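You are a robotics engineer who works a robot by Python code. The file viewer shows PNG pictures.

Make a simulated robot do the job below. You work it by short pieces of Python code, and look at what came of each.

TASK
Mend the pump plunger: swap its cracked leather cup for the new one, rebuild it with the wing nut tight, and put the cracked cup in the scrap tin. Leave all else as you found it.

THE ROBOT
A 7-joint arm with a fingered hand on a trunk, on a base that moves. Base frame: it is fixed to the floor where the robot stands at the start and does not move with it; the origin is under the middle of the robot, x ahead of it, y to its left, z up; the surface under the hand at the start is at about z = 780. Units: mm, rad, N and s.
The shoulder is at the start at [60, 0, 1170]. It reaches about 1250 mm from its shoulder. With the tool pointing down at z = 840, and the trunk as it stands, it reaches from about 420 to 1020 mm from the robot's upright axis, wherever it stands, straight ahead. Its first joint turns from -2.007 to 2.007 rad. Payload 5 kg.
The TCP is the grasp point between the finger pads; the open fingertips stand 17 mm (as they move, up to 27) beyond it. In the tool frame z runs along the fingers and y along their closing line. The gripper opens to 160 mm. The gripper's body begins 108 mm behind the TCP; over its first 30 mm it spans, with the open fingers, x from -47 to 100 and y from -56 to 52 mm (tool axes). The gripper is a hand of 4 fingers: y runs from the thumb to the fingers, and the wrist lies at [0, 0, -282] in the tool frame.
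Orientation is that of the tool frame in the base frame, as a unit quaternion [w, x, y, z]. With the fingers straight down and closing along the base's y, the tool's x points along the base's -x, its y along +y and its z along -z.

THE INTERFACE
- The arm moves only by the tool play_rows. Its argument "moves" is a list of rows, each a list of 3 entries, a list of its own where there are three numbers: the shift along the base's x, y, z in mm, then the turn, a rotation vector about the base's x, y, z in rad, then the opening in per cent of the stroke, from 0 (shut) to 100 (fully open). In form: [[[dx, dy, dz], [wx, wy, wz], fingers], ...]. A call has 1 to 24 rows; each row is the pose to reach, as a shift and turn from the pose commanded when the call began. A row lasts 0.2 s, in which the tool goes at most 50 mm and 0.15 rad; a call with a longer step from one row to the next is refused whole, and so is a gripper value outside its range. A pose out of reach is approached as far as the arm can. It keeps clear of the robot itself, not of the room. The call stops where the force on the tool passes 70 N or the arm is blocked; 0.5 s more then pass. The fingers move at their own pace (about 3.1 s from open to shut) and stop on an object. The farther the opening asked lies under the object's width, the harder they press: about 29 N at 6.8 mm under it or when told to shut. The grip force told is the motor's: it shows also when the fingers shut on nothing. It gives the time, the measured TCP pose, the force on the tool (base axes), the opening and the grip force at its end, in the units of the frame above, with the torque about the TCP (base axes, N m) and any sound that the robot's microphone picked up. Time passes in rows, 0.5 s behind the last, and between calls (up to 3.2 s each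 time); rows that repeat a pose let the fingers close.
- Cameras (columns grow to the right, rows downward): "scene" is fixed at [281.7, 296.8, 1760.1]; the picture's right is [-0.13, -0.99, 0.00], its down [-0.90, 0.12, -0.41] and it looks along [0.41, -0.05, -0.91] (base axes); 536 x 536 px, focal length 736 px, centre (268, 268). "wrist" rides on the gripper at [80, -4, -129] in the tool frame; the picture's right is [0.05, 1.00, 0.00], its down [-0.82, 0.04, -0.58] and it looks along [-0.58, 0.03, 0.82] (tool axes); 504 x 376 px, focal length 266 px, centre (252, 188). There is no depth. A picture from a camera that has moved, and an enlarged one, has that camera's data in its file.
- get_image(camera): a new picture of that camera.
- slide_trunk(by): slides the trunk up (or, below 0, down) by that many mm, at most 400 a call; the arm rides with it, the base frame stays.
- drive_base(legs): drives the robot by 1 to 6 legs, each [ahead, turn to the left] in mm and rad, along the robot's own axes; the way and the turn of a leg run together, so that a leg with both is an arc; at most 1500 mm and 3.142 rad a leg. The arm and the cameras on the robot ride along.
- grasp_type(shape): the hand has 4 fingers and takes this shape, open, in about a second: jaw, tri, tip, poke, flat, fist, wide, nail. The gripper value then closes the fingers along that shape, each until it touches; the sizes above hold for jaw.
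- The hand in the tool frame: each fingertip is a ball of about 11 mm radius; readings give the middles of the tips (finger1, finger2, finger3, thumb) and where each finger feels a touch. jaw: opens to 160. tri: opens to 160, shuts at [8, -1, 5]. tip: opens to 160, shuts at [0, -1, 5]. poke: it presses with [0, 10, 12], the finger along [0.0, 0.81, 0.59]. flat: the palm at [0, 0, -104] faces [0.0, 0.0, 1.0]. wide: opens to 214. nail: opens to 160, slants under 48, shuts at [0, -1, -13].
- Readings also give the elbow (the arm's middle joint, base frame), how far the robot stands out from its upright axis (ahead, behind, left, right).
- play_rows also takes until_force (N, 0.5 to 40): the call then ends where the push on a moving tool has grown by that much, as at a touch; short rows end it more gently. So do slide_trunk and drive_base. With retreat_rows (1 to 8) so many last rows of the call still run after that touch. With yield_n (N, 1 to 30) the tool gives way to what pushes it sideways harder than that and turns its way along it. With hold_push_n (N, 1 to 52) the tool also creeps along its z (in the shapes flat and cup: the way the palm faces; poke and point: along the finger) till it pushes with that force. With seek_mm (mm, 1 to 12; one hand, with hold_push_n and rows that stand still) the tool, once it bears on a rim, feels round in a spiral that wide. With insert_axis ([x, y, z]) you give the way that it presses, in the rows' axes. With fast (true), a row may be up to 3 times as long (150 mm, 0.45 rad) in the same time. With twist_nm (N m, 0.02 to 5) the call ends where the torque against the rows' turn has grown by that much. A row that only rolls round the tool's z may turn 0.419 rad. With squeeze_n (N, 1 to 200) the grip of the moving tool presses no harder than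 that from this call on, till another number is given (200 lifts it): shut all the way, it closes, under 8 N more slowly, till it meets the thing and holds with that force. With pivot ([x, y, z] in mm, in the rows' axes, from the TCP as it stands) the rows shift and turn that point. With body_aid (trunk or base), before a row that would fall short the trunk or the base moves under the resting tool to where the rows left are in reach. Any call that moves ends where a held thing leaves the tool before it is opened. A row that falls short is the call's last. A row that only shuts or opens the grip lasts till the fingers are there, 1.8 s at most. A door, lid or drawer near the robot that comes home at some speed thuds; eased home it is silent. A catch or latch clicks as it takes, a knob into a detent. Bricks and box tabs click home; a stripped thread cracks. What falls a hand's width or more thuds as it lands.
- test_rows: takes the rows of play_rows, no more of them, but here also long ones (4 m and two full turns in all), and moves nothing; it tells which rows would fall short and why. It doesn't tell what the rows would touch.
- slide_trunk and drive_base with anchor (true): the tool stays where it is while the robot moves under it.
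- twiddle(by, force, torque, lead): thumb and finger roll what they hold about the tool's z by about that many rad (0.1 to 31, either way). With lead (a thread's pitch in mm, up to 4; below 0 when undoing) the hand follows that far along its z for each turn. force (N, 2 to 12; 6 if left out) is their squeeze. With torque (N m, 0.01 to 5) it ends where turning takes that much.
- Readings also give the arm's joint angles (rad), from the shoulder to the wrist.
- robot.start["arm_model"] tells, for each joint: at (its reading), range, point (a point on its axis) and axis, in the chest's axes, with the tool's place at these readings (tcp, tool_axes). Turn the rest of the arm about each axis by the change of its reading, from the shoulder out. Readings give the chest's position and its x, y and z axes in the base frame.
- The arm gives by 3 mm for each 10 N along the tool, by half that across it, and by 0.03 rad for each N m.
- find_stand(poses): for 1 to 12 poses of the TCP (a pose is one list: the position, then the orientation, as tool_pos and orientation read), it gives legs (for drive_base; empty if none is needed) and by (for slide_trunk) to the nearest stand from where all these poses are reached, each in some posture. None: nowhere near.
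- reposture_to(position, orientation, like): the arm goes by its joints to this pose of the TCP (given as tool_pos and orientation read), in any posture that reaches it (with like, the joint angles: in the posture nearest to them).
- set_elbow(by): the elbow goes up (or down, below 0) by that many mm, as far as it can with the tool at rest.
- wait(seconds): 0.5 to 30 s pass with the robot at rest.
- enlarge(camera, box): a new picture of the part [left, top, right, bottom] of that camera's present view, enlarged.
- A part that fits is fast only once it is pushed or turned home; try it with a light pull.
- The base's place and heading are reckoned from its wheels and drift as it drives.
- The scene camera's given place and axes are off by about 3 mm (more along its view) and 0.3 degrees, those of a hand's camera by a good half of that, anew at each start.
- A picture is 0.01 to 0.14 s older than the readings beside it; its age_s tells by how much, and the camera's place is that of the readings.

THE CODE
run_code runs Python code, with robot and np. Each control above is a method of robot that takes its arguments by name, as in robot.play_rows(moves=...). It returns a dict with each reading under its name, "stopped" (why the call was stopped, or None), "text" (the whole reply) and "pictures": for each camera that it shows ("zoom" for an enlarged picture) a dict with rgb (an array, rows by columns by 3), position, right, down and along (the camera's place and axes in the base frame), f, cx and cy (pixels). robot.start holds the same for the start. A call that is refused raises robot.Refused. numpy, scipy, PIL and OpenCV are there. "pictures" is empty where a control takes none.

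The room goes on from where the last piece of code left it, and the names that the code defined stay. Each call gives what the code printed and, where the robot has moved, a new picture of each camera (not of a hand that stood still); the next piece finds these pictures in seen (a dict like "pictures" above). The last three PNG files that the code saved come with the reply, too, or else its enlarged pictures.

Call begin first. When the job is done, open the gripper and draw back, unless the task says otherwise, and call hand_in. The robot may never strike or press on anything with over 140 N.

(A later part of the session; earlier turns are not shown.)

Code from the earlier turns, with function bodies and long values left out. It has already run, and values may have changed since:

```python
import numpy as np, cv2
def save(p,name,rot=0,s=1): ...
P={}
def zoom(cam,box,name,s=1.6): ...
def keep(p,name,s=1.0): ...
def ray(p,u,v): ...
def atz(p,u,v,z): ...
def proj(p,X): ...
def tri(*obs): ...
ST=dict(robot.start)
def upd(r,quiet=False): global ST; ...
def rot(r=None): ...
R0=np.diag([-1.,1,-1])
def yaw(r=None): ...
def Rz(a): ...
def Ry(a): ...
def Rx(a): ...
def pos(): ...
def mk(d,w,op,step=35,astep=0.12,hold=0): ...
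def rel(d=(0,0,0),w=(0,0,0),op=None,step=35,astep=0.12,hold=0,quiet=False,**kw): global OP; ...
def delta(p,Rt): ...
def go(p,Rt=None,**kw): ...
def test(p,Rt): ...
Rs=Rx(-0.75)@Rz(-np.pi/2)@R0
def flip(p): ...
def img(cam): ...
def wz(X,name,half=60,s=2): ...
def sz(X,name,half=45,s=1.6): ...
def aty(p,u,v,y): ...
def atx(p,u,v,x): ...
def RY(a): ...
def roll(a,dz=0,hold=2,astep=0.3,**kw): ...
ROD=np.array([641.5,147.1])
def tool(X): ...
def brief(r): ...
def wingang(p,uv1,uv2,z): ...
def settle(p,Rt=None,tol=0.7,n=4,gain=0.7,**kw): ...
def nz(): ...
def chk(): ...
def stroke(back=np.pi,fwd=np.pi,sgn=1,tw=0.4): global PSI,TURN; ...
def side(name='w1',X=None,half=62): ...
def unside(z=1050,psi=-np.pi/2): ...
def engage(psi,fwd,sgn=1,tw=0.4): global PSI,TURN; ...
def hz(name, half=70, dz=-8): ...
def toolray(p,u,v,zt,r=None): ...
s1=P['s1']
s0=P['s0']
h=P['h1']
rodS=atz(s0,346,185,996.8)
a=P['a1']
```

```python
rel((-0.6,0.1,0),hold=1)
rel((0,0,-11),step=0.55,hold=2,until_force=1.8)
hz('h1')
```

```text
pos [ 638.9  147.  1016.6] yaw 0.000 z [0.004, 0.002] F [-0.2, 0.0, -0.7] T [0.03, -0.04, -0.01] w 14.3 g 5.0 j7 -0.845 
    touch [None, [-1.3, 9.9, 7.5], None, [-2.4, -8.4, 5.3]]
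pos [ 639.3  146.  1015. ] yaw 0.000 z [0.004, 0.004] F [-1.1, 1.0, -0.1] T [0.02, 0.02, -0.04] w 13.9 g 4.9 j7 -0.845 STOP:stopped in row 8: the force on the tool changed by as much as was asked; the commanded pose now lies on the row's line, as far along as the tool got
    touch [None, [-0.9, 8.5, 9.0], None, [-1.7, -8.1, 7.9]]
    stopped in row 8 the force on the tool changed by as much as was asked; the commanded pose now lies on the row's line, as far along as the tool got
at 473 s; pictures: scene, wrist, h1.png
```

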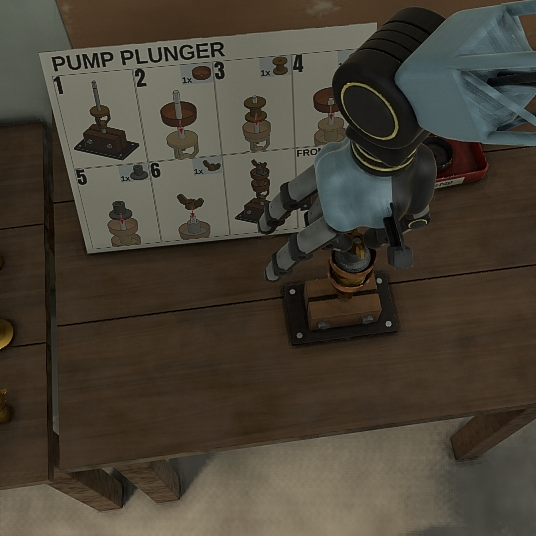

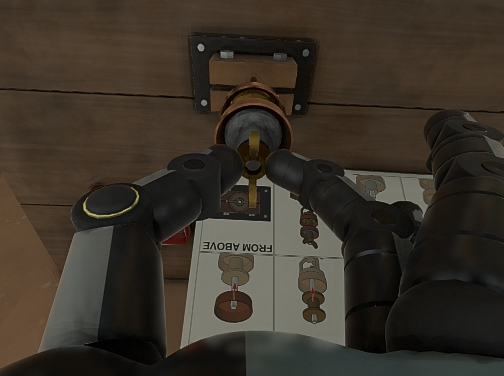

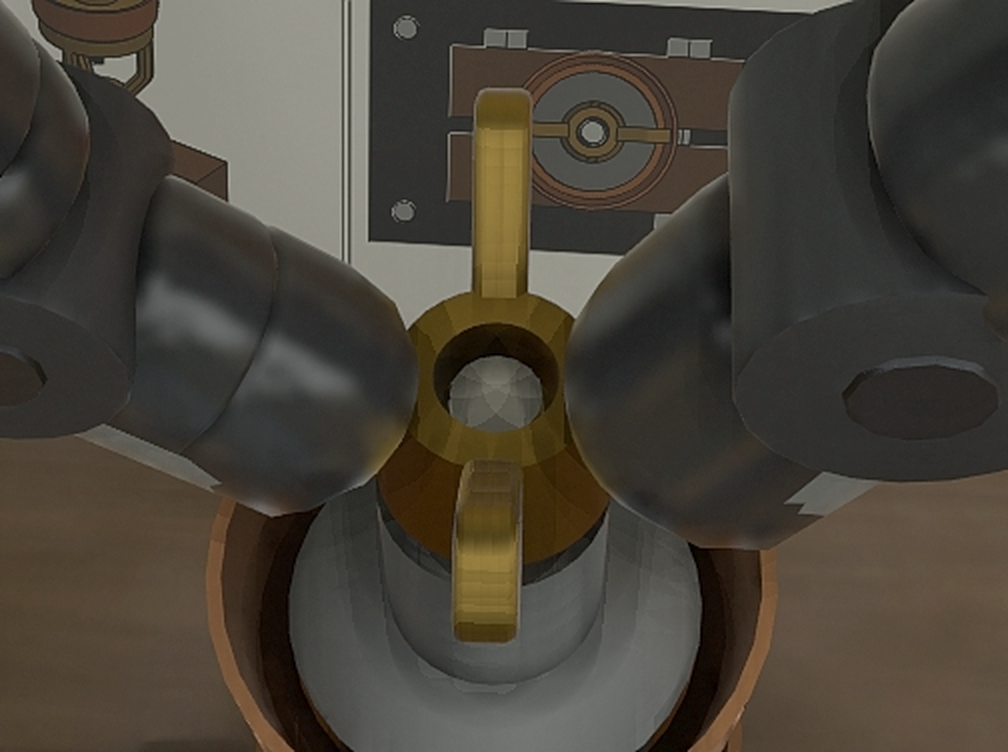

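```python
rel(op=17,hold=4)
settle([*ROD,1013],RY(0),n=3);hz('h0')
PSI=0.0
roll(-1.2,astep=0.15,twist_nm=0.3,until_force=8);chk()
roll(-1.6,astep=0.15,twist_nm=0.3,until_force=8);chk()
PSI=-2.8
hz('h1')
```

```text
pos [ 639.6  145.8 1015.1] yaw 0.000 z [0.004, 0.004] F [-0.56, 0.16, 0.12] T [-0.03, 0.05, 0.02] w 27.5 g 0.0 j7 -0.845 
pos [ 642.7  147.1 1012.3] yaw -0.002 z [-0.004, 0.004] F [0.05, -1.01, 0.09] T [-0.03, 0.01, 0.0] w 27.5 g 0.0 j7 -0.848 
pos [ 642.2  147.  1012. ] yaw -1.195 z [-0.002, 0.004] F [0.04, -1.04, 0.41] T [0.01, -0.01, 0.03] w 26.4 g 0.1 j7 0.166 
    touch [None, None, None, [10.9, -21.5, 3.9]]
pos [ 641.3  146.6 1012.9] yaw -2.798 z [-0.0, 0.002] F [-0.75, 0.21, -0.16] T [0.02, 0.0, 0.01] w 27.5 g 0.1 j7 1.546 
    touch [None, [-8.2, 19.1, 5.5], None, [9.6, -20.4, 4.9]]
at 482 s; pictures: scene, wrist, h0.png, h1.png
```

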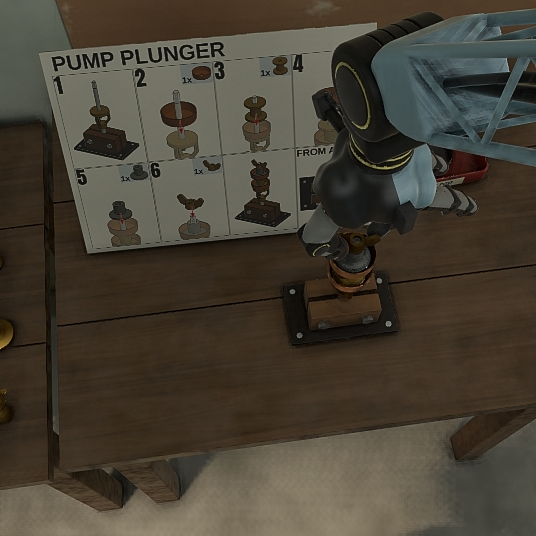

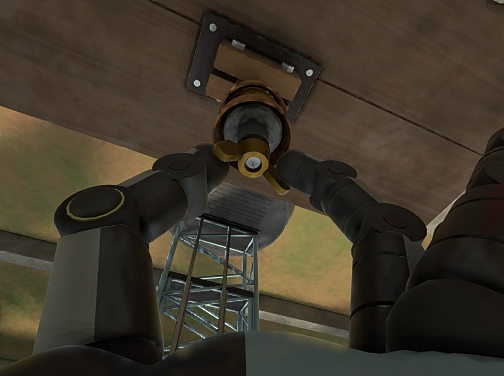

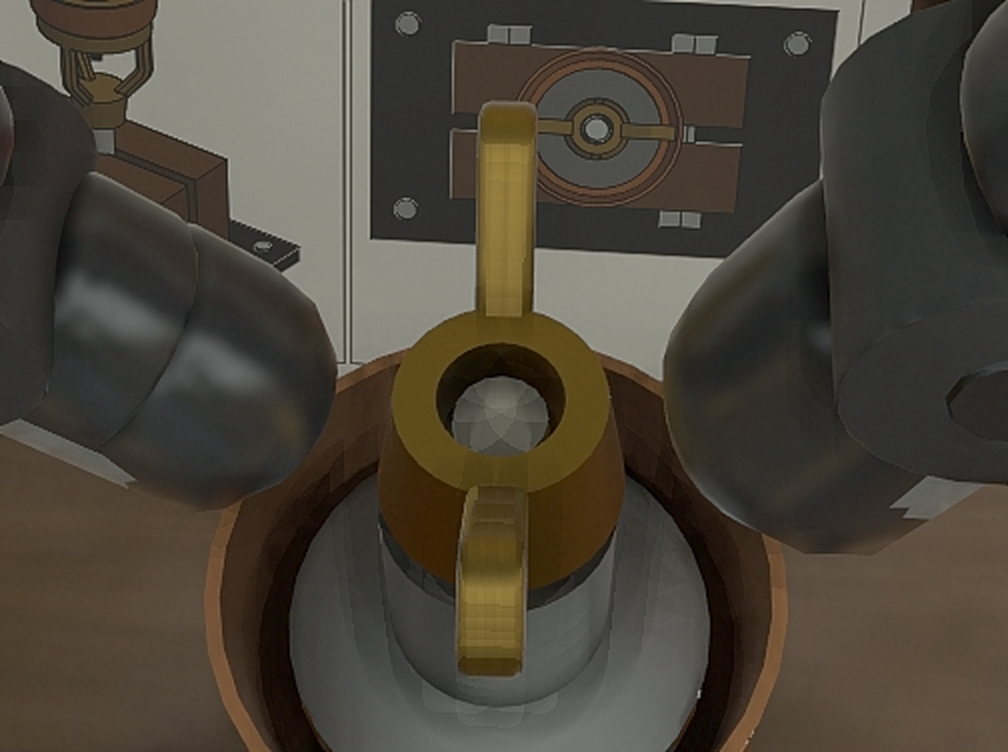

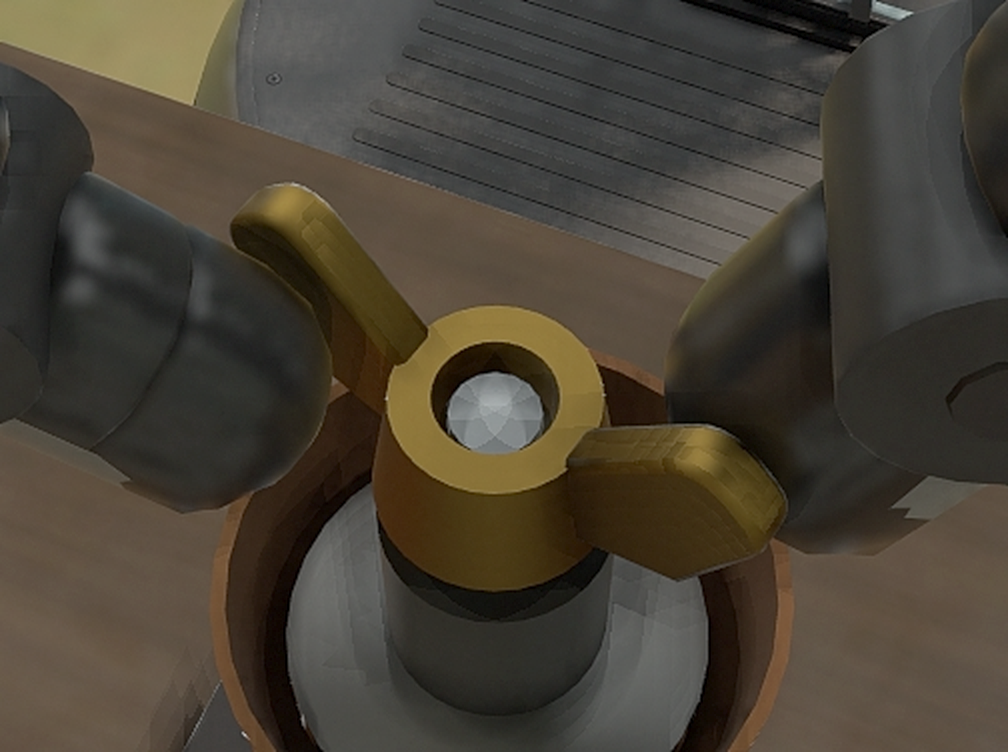

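```python
TURN=8*np.pi-0.23
for i in range(3): stroke(sgn=-1,tw=0.25)
print(TURN,nz(),PSI);hz('h0')
for i in range(3): stroke(sgn=-1,tw=0.25)
print(TURN,nz(),PSI);hz('h1')
```

```text
pos [ 643.7  147.3 1012.8] yaw -2.800 z [-0.003, -0.007] F [-1.06, -0.05, 0.05] T [0.0, 0.02, 0.07] w 28.3 g 0.0 j7 1.518 
    touch [None, None, None, [10.0, -21.1, 3.5]]
pos [ 641.1  149.6 1010.7] yaw -2.804 z [0.002, -0.002] F [0.11, 0.16, 0.51] T [-0.04, -0.02, 0.02] w 27.2 g 0.1 j7 1.497 
    touch [None, [-8.5, 19.4, 6.1], None, [10.7, -19.6, 3.9]]
pos [ 641.6  146.9 1009.9] yaw -2.804 z [-0.004, -0.001] F [-0.73, -0.02, -0.22] T [-0.03, -0.01, 0.01] w 27.4 g 0.0 j7 1.464 
    touch [None, [-8.0, 20.1, 7.3], None, [9.2, -19.6, 3.9]]
15.477963267948965 3.695091544633296 -2.8
pos [ 642.2  148.8 1009.6] yaw -2.802 z [0.004, 0.003] F [0.09, -0.48, 0.0] T [0.03, -0.01, 0.03] w 26.7 g 0.0 j7 1.428 
    touch [None, [-7.5, 19.9, 6.8], None, [10.4, -20.5, 4.4]]
pos [ 639.6  146.4 1010.3] yaw -2.804 z [-0.002, -0.0] F [1.4, -0.2, 0.36] T [-0.01, -0.03, 0.03] w 27.4 g 0.0 j7 1.4 
    touch [None, [-7.6, 18.9, 5.8], None, None]
pos [ 641.9  146.9 1007.6] yaw -2.810 z [-0.001, -0.006] F [1.18, -0.09, 0.81] T [-0.03, 0.04, 0.02] w 26.9 g 0.0 j7 1.368 
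    touch [None, [-8.5, 20.7, 6.0], None, None]
6.053185307179586 1.4450915446332961 -2.8
at 555 s; pictures: scene, wrist, h0.png, h1.png
```

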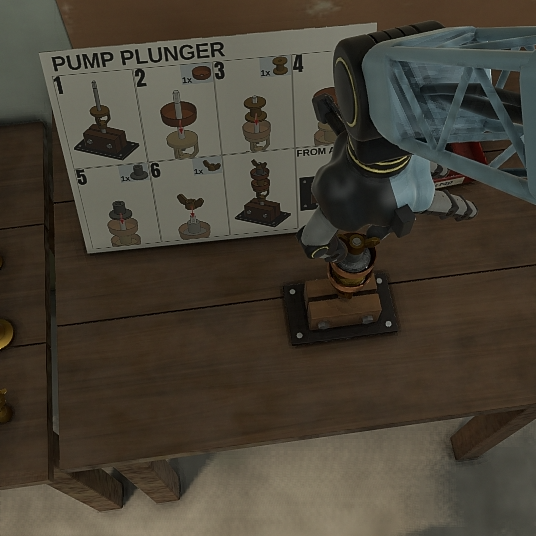

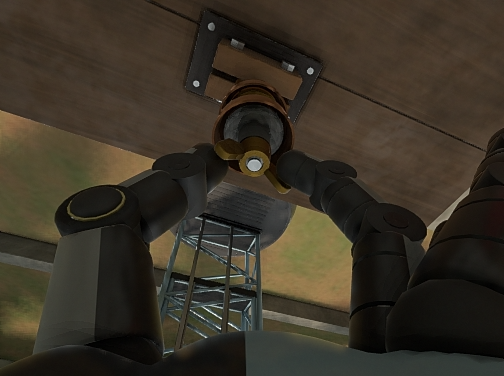

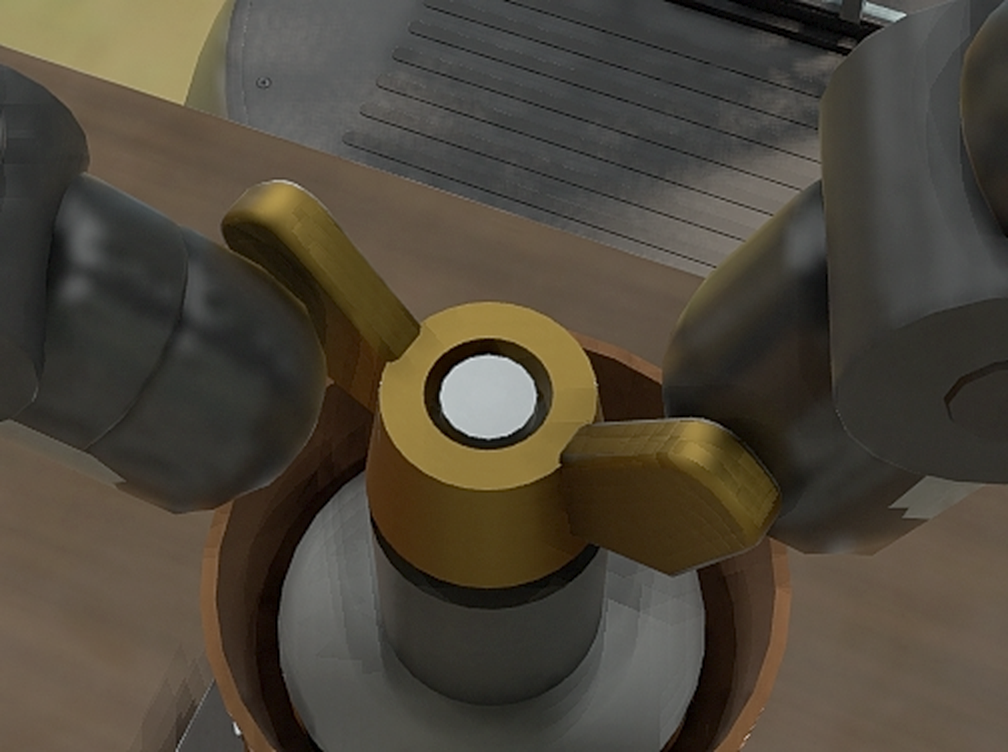

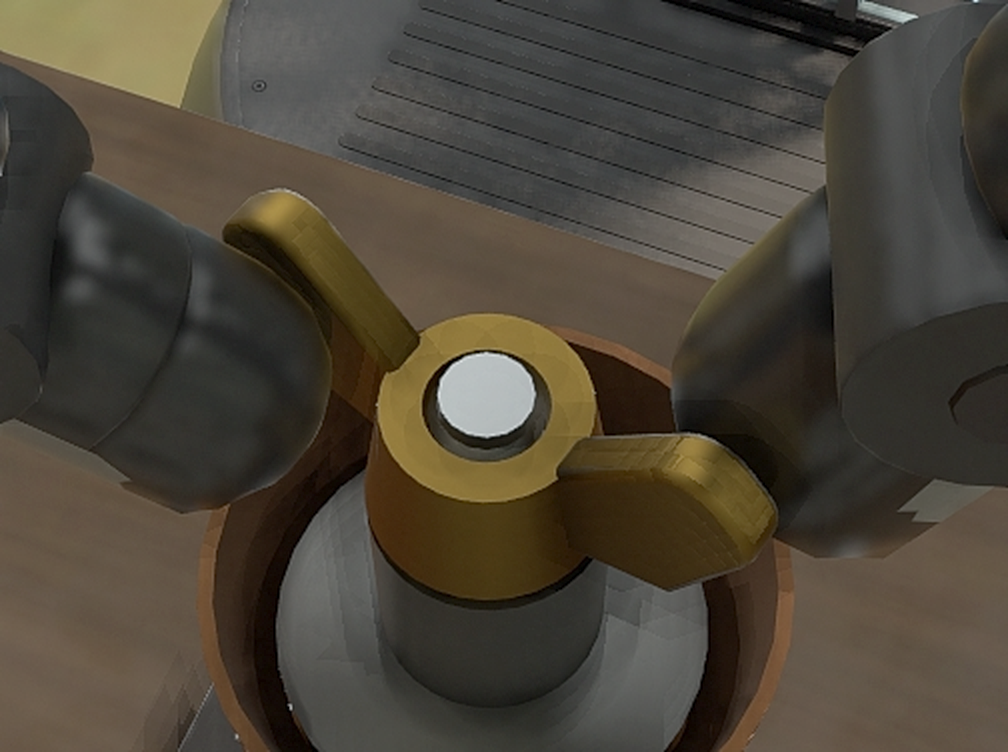

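```python
def reset_cw(back=np.pi):
    global PSI
    roll(0.35,astep=0.18,hold=1,quiet=True,until_force=10);chk()
    rel((0,0,28),step=14,hold=1,quiet=True,until_force=10);chk()
    roll(back,astep=0.35,hold=2,quiet=True);chk()
    PSI+=0.35+back
    settle([*ROD,1007+28],RY(PSI),n=2)
    rel((0,0,1007-pos()[2]),step=6,hold=2,until_force=4,quiet=True);chk()
    roll(-0.25,astep=0.125,hold=1,twist_nm=0.2,until_force=10,quiet=True);chk();PSI-=0.25
def slow_cw(total,tw=0.2,astep=0.04):
    global PSI
    done=0
    while done<total-1e-6:
        a=min(total-done,astep*21)
        roll(-a,astep=astep+1e-6,hold=2,twist_nm=tw,until_force=15)
        PSI=yaw() if yaw()<2 else yaw()-2*np.pi
        if ST['stopped']: return False
        done+=a
    return True
reset_cw()
ok=slow_cw(np.pi+0.1);hz('h0')
if ok:
    reset_cw();ok=slow_cw(np.pi+0.1);hz('h1')
print(ok,PSI)
```

```text
pos [ 641.7  146.8 1034.5] yaw 0.685 z [-0.001, 0.002] F [0.05, -0.55, -0.05] T [-0.01, -0.03, -0.02] w 26.1 g 0.1 j7 -1.702 
pos [ 641.2  147.5 1007.8] yaw -0.405 z [-0.002, 0.002] F [0.99, -1.23, -0.61] T [0.01, -0.01, 0.06] w 26.9 g 0.1 j7 -0.745 
    touch [None, None, None, [9.0, -19.9, 3.7]]
pos [ 639.7  149.3 1006.3] yaw -1.240 z [-0.002, 0.001] F [0.52, -1.45, -0.08] T [0.01, 0.02, 0.06] w 26.9 g 0.1 j7 -0.024 
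    touch [None, None, None, [9.4, -19.9, 3.9]]
pos [ 640.9  146.9 1007.1] yaw -2.085 z [0.001, 0.003] F [0.94, 0.34, -0.28] T [0.04, 0.01, 0.03] w 27.8 g 0.0 j7 0.702 
    touch [None, [-7.9, 19.8, 5.5], None, None]
pos [ 640.1  147.  1006.3] yaw -2.808 z [0.0, -0.002] F [1.8, -0.22, 0.07] T [0.01, -0.04, 0.06] w 27.0 g 0.0 j7 1.332 
    touch [None, [-7.9, 19.4, 6.0], None, None]
pos [ 641.5  146.6 1035.2] yaw 0.681 z [-0.004, 0.001] F [-0.16, 0.07, 0.62] T [-0.03, -0.01, -0.05] w 27.5 g 0.1 j7 -1.735 
pos [ 641.6  146.6 1006. ] yaw -0.411 z [-0.004, 0.003] F [1.35, -1.14, 0.11] T [0.0, -0.03, 0.03] w 28.1 g 0.1 j7 -0.782 
    touch [None, None, None, [9.8, -19.5, 4.3]]
pos [ 641.4  146.6 1005.9] yaw -1.250 z [0.001, 0.004] F [-0.7, -0.72, -0.09] T [-0.04, 0.0, 0.07] w 27.7 g 0.1 j7 -0.058 
    touch [None, [-7.9, 19.6, 6.1], None, [9.6, -20.2, 4.7]]
pos [ 640.2  146.7 1007.1] yaw -2.083 z [0.003, -0.001] F [-0.91, 0.01, 0.68] T [0.04, 0.02, 0.2] w 26.6 g 0.1 j7 0.672 
    touch [None, [-7.1, 20.0, 5.6], None, [8.8, -20.8, 3.9]]
pos [ 641.4  147.9 1006.2] yaw -2.800 z [0.002, -0.002] F [-0.44, -0.41, -2.22] T [0.0, -0.03, 0.31] w 28.3 g 0.1 j7 1.292 
    touch [None, [-7.4, 20.9, 6.4], None, [8.6, -22.0, 4.2]]
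True -2.7997841539886203
at 610 s; pictures: scene, wrist, h0.png, h1.png
```

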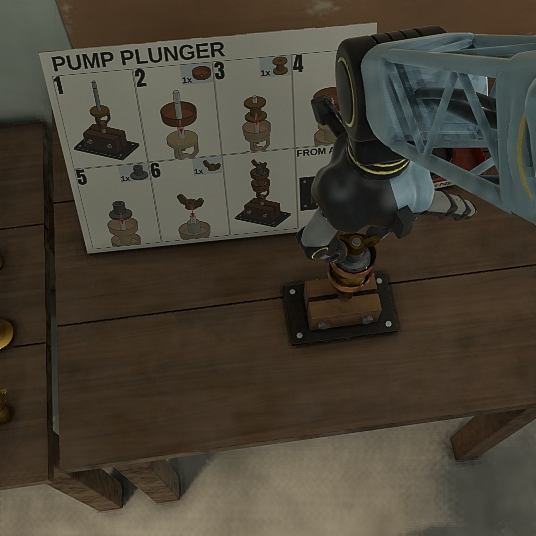

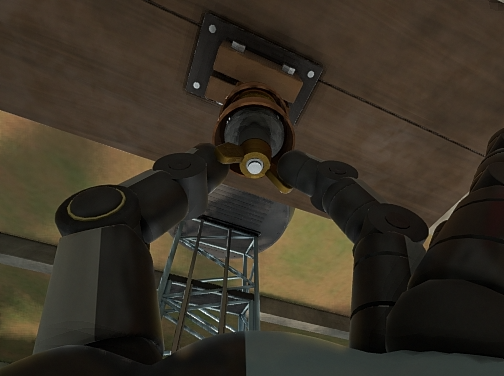

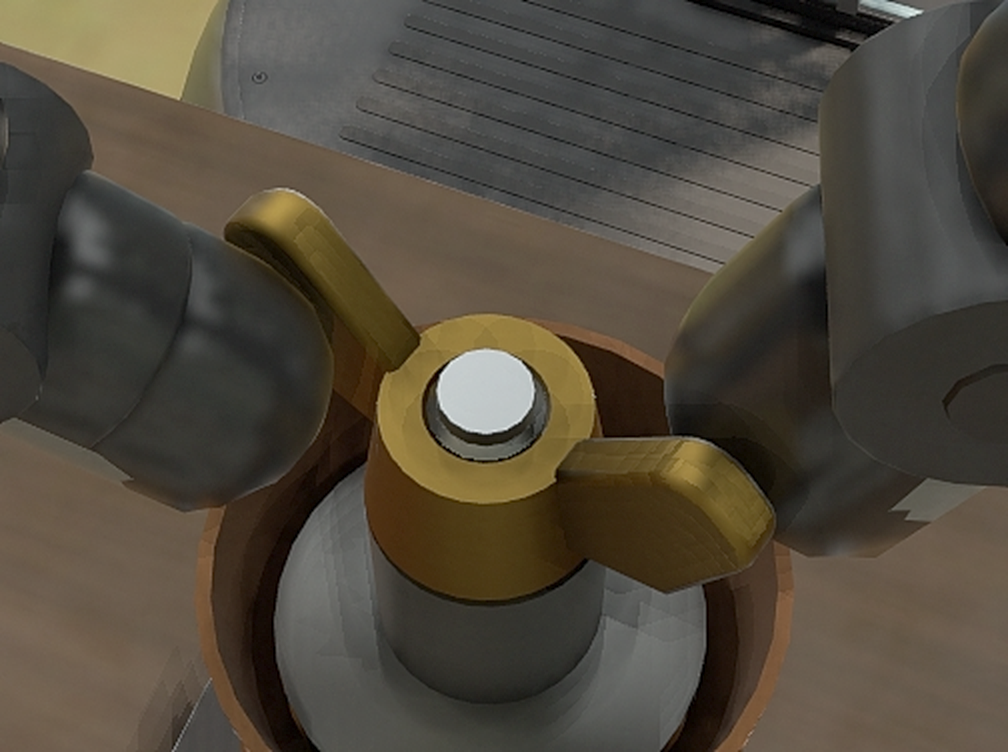

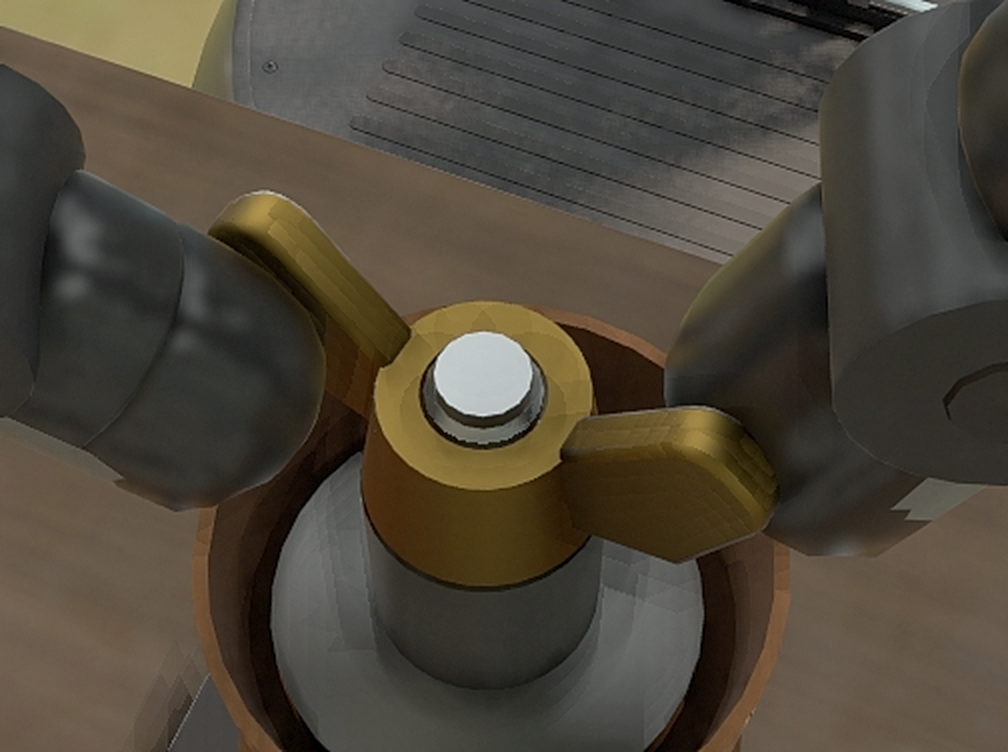

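```python
def tq(n=3):
    T=[];F=[]
    for i in range(n):
        r=upd(robot.wait(seconds=0.5),quiet=True);T.append(r['ft_torque'][2])
    return round(float(np.mean(T)),3)
print(tq())
for i in range(5):
    roll(-0.1,astep=0.025,hold=2,twist_nm=0.15,until_force=12)
    t=tq();print('   T',t, [l for l in ST['text'].split('\n') if 'sound' in l or 'hear' in l])
    if t>0.6: break
hz('h1')
```

```text
0.293
pos [ 642.5  147.3 1004.8] yaw -2.899 z [0.008, -0.001] F [-0.27, 1.11, -0.26] T [0.03, 0.0, 0.32] w 27.8 g 0.0 j7 1.375 
    touch [None, [-7.0, 20.1, 6.3], None, [9.2, -21.5, 4.0]]
   T 0.323 []
pos [ 642.5  147.4 1004.9] yaw -2.997 z [0.004, 0.0] F [-0.61, 2.56, -0.91] T [0.06, 0.0, 0.38] w 27.7 g 0.0 j7 1.457 
    touch [None, [-6.8, 20.3, 6.8], None, [9.2, -22.3, 4.4]]
   T 0.333 []
pos [ 641.6  147.2 1004.5] yaw -3.102 z [0.004, 0.0] F [-0.63, 0.69, 0.5] T [-0.01, -0.02, 0.38] w 27.2 g 0.0 j7 1.548 
    touch [None, [-7.3, 19.5, 6.2], None, [9.3, -21.9, 4.2]]
   T 0.34 []
pos [ 641.6  147.  1004.6] yaw 3.080 z [0.004, -0.0] F [0.19, 1.82, 0.75] T [0.05, -0.01, 0.41] w 27.1 g 0.0 j7 1.632 
    touch [None, [-7.1, 20.6, 5.6], None, [9.6, -22.2, 3.7]]
   T 0.373 []
pos [ 641.6  147.2 1004.4] yaw 2.987 z [0.004, -0.004] F [0.15, 2.59, -0.09] T [0.03, -0.02, 0.45] w 27.9 g 0.1 j7 1.717 
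    touch [None, [-7.6, 20.6, 6.5], None, [8.7, -21.6, 4.2]]
   T 0.387 []
at 630 s; pictures: scene, wrist, h1.png
```

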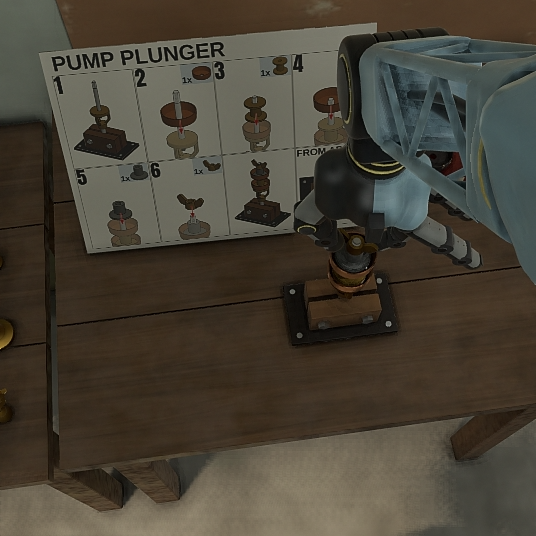

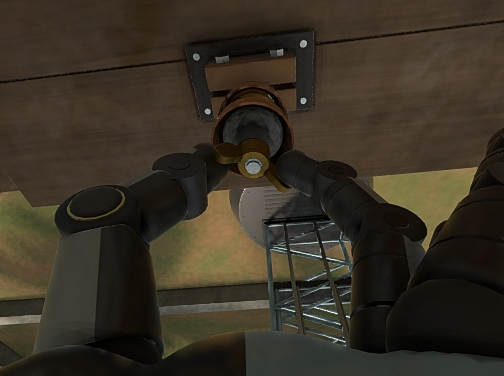

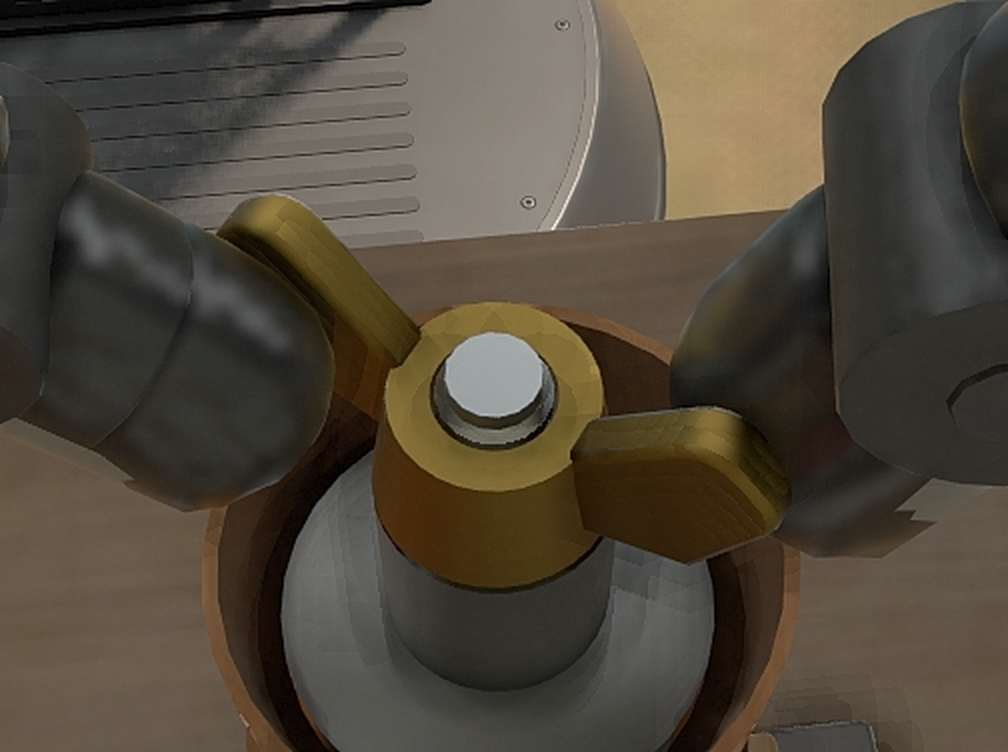

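```python
for i in range(6):
    roll(-0.2,astep=0.025,hold=2,twist_nm=0.2,until_force=12)
    st=ST['stopped'];t=tq(2);print('   T',t)
    if t>0.8 or st: break
hz('h1')
```

```text
pos [ 640.6  146.7 1006.9] yaw 2.927 z [0.006, -0.005] F [0.6, -0.6, -4.7] T [-0.08, 0.05, 0.48] w 26.3 g 0.0 j7 1.772 STOP:stopped in row 4: the torque grew by the amount asked; the commanded pose is now the measured one
    touch [None, [-7.0, 21.1, 7.1], None, [8.7, -21.8, 4.3]]
    stopped in row 4 the torque grew by the amount asked; the commanded pose is now the measured one
   T 0.485
at 632 s; pictures: scene, wrist, h1.png
```

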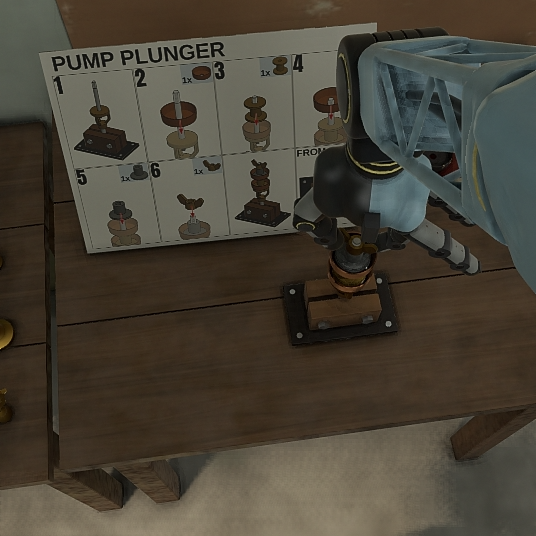

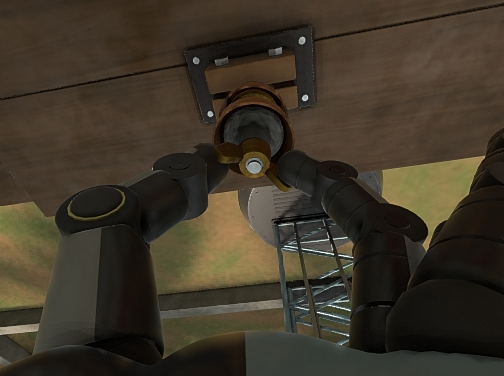

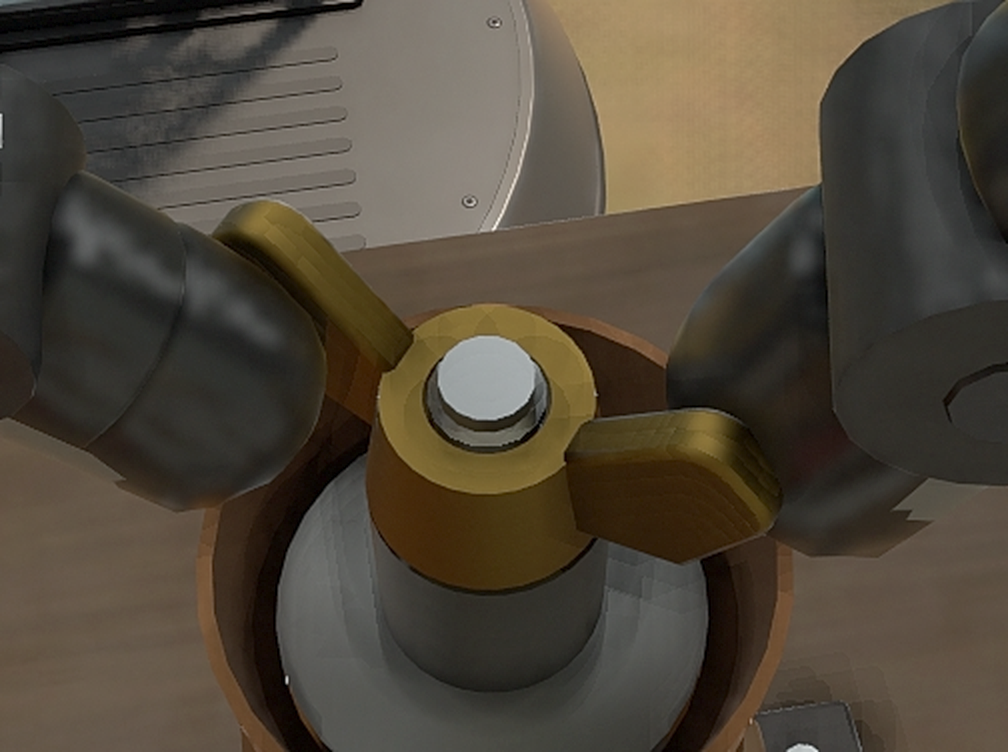

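```python
def nutang(p,a,b): return wingang(p,a,b,1010)[0]
sz([*ROD,990],'s0',30)
for i in range(3):
    roll(-0.03,astep=0.01,hold=2,until_force=12)
    st=ST['stopped'];t=tq(2);print('   T',t)
    if t>0.8 or st: break
sz([*ROD,990],'s1',30);hz('h1')
```

```text
pos [ 640.6  146.9 1006.9] yaw 2.905 z [0.007, -0.007] F [-0.86, 0.39, -5.84] T [-0.05, 0.0, 0.79] w 27.0 g 0.0 j7 1.792 
    touch [None, [-7.4, 21.8, 7.0], None, [9.4, -22.6, 4.1]]
   T 0.78
pos [ 640.6  146.7 1006.8] yaw 2.887 z [0.007, -0.009] F [-0.81, 0.46, -5.88] T [0.02, -0.03, 1.18] w 28.0 g 0.0 j7 1.806 
    touch [None, [-7.5, 22.1, 6.4], None, [9.2, -23.3, 3.9]]
   T 1.15
at 637 s; pictures: scene, wrist, s0.png, s1.png, h1.png
```

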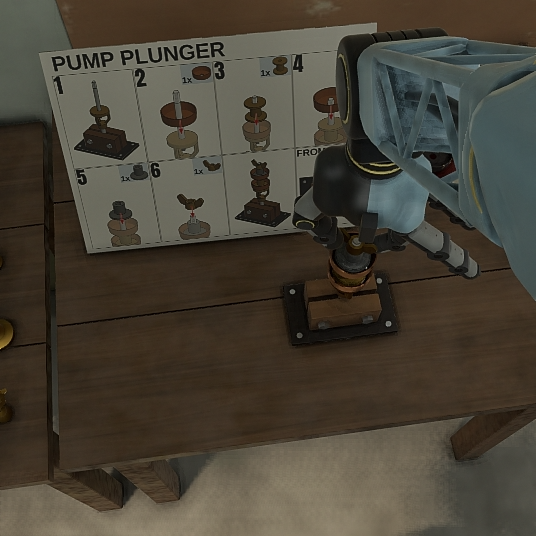

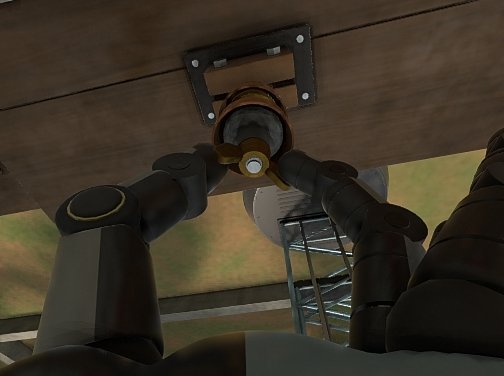

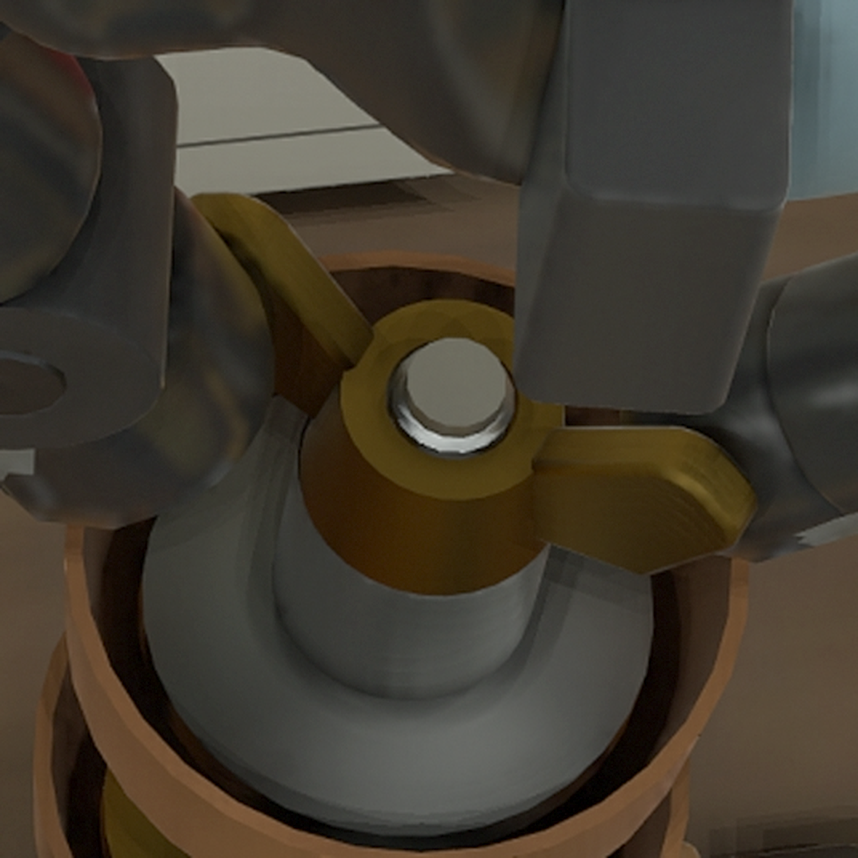

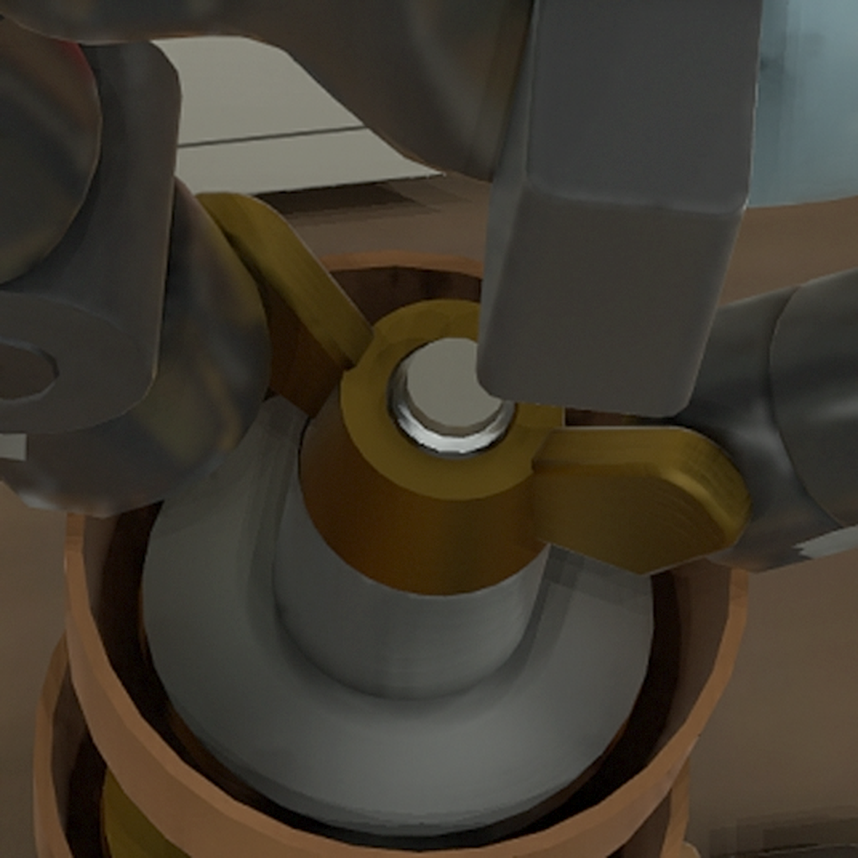

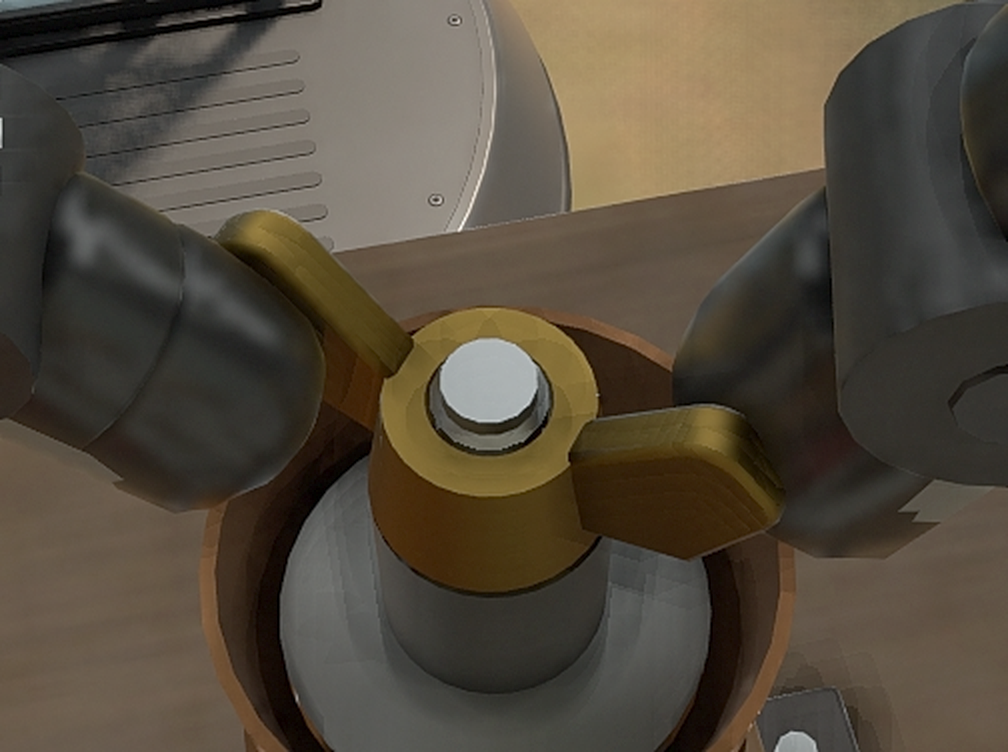

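```python
roll(0.5,astep=0.06,hold=2)
rel((0,0,55),step=8,hold=1,until_force=5);chk()
cur=yaw() if yaw()<2 else yaw()-2*np.pi
roll(-np.pi/2-cur,quiet=True)
rel(op=100,hold=8,squeeze_n=200,quiet=True)
go([641,240,1065],Rs,hold=1,quiet=True)
go([641,240,985],Rs,hold=3)
wz([641.6,145.7,970],'w5',62);wz([641.6,145.7,930],'w6',125)
```

```text
pos [ 641.9  148.3 1006.8] yaw -2.933 z [0.008, -0.001] F [-0.05, -0.06, 0.34] T [0.02, 0.0, 0.01] w 27.2 g 0.1 j7 1.41 
pos [ 642.   147.9 1062.1] yaw -2.935 z [0.01, -0.001] F [0.0, 0.7, 0.2] T [0.02, -0.01, -0.02] w 27.1 g 0.2 j7 1.445 
pos [641.3 239.1 983.9] yaw -1.572 z [-0.001, -0.684] F [-0.14, 0.04, -0.45] T [-0.02, -0.02, -0.01] w 159.8 g 0.0 j7 0.855
at 651 s; pictures: scene, wrist, w5.png, w6.png
```

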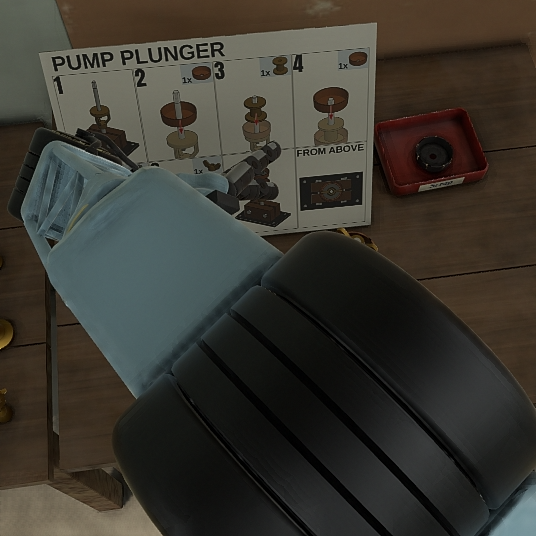

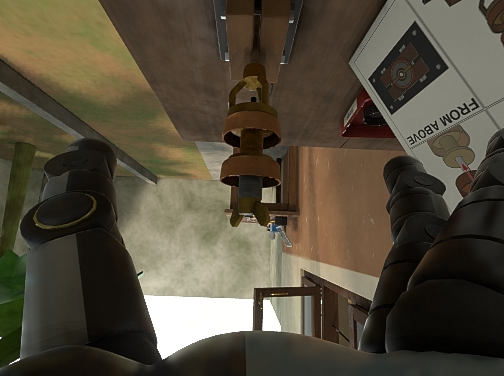

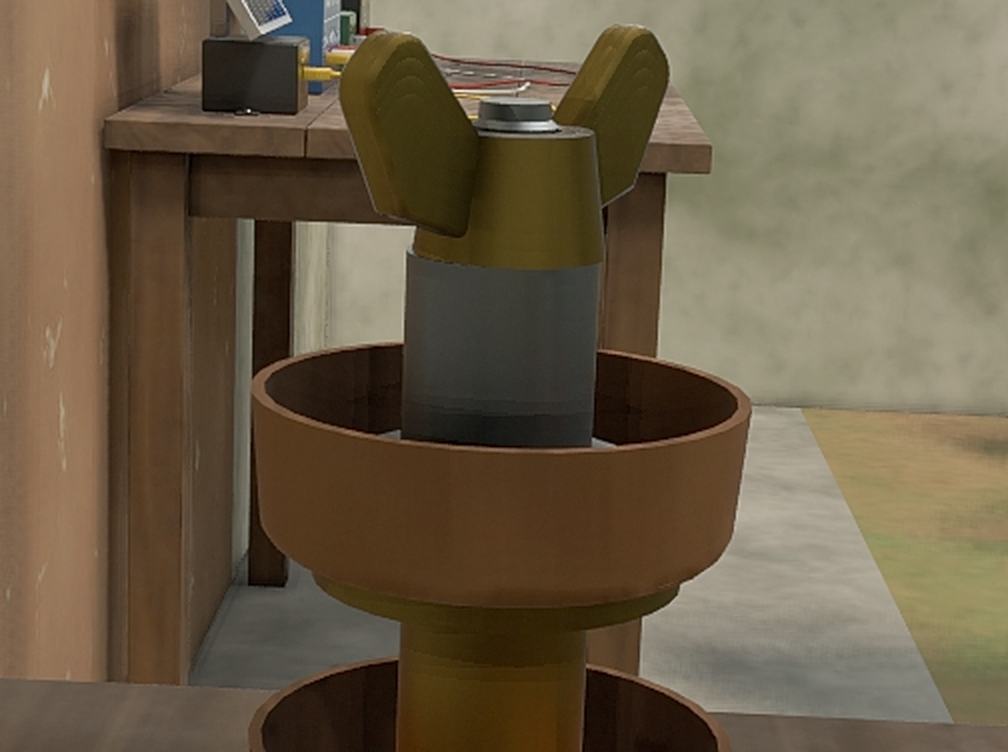

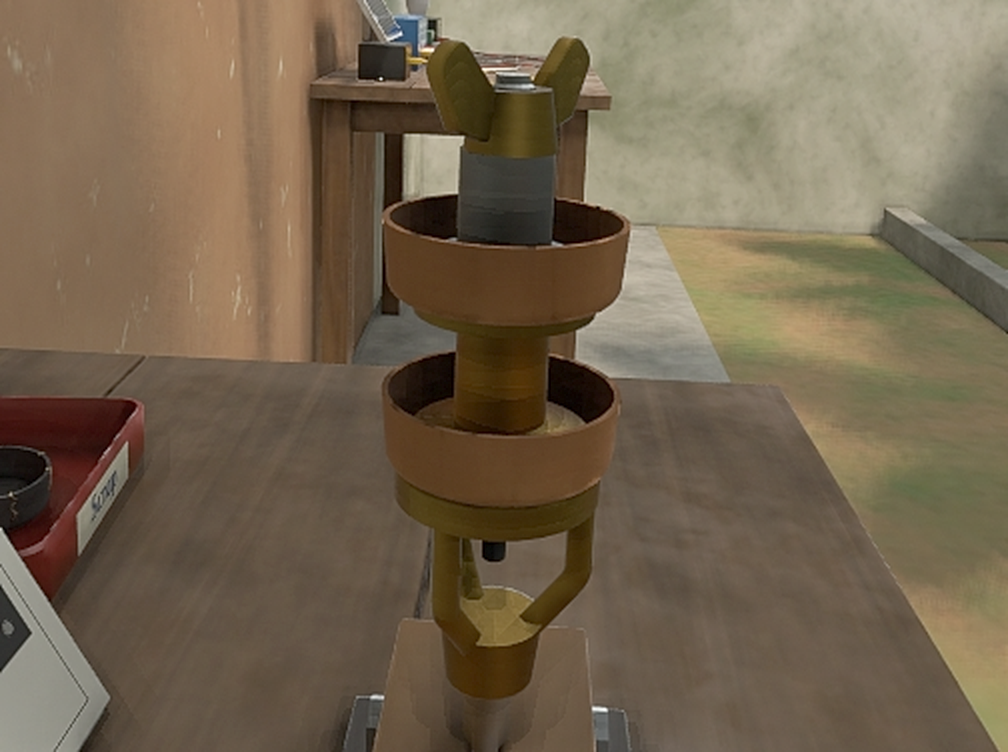

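```python
go([641,270,1110],Rs,hold=1,quiet=True)
go([683,300,1135],R0,hold=2)
upd(robot.grasp_type(shape='jaw'))
upd(robot.wait(seconds=2))
zoom('scene',[270,100,520,350],'s1')
```

```text
pos [ 683.5  300.7 1136.8] yaw 0.002 z [0.0, 0.0] F [-0.43, 0.39, -0.04] T [-0.02, 0.01, -0.01] w 159.8 g 0.1 j7 -1.021 
pos [ 683.8  300.8 1136.6] yaw 0.002 z [-0.002, -0.0] F [0.6, 0.2, 0.7] T [0.02, 0.03, -0.01] w 159.8 g 0.0 j7 -1.021 
pos [ 683.8  300.8 1136.6] yaw 0.002 z [-0.002, -0.0] F [-0.09, 0.03, 0.0] T [-0.04, 0.01, -0.02] w 159.8 g 0.1 j7 -1.021
at 659 s; pictures: scene, wrist, s1.png
```

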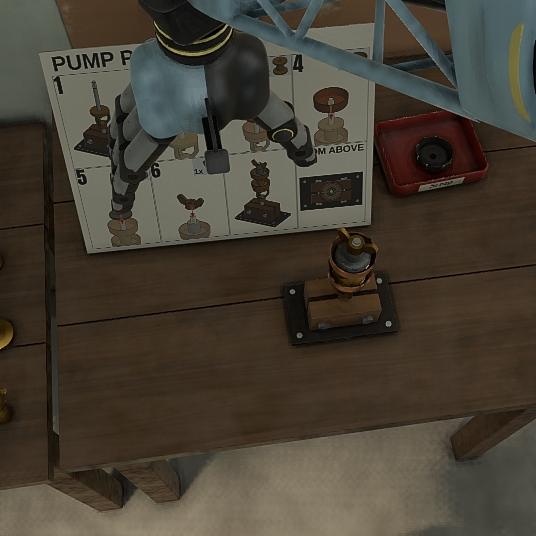

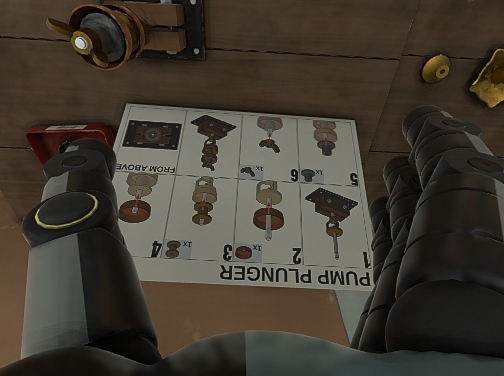

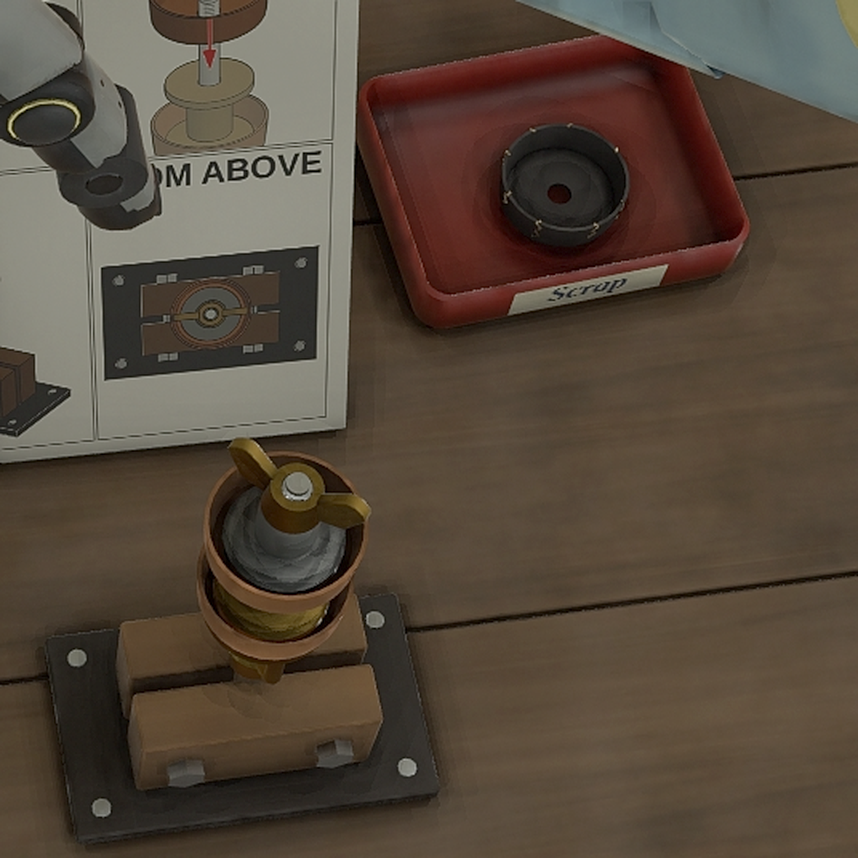

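Request:
hand_in()

```text
Handed in.
```

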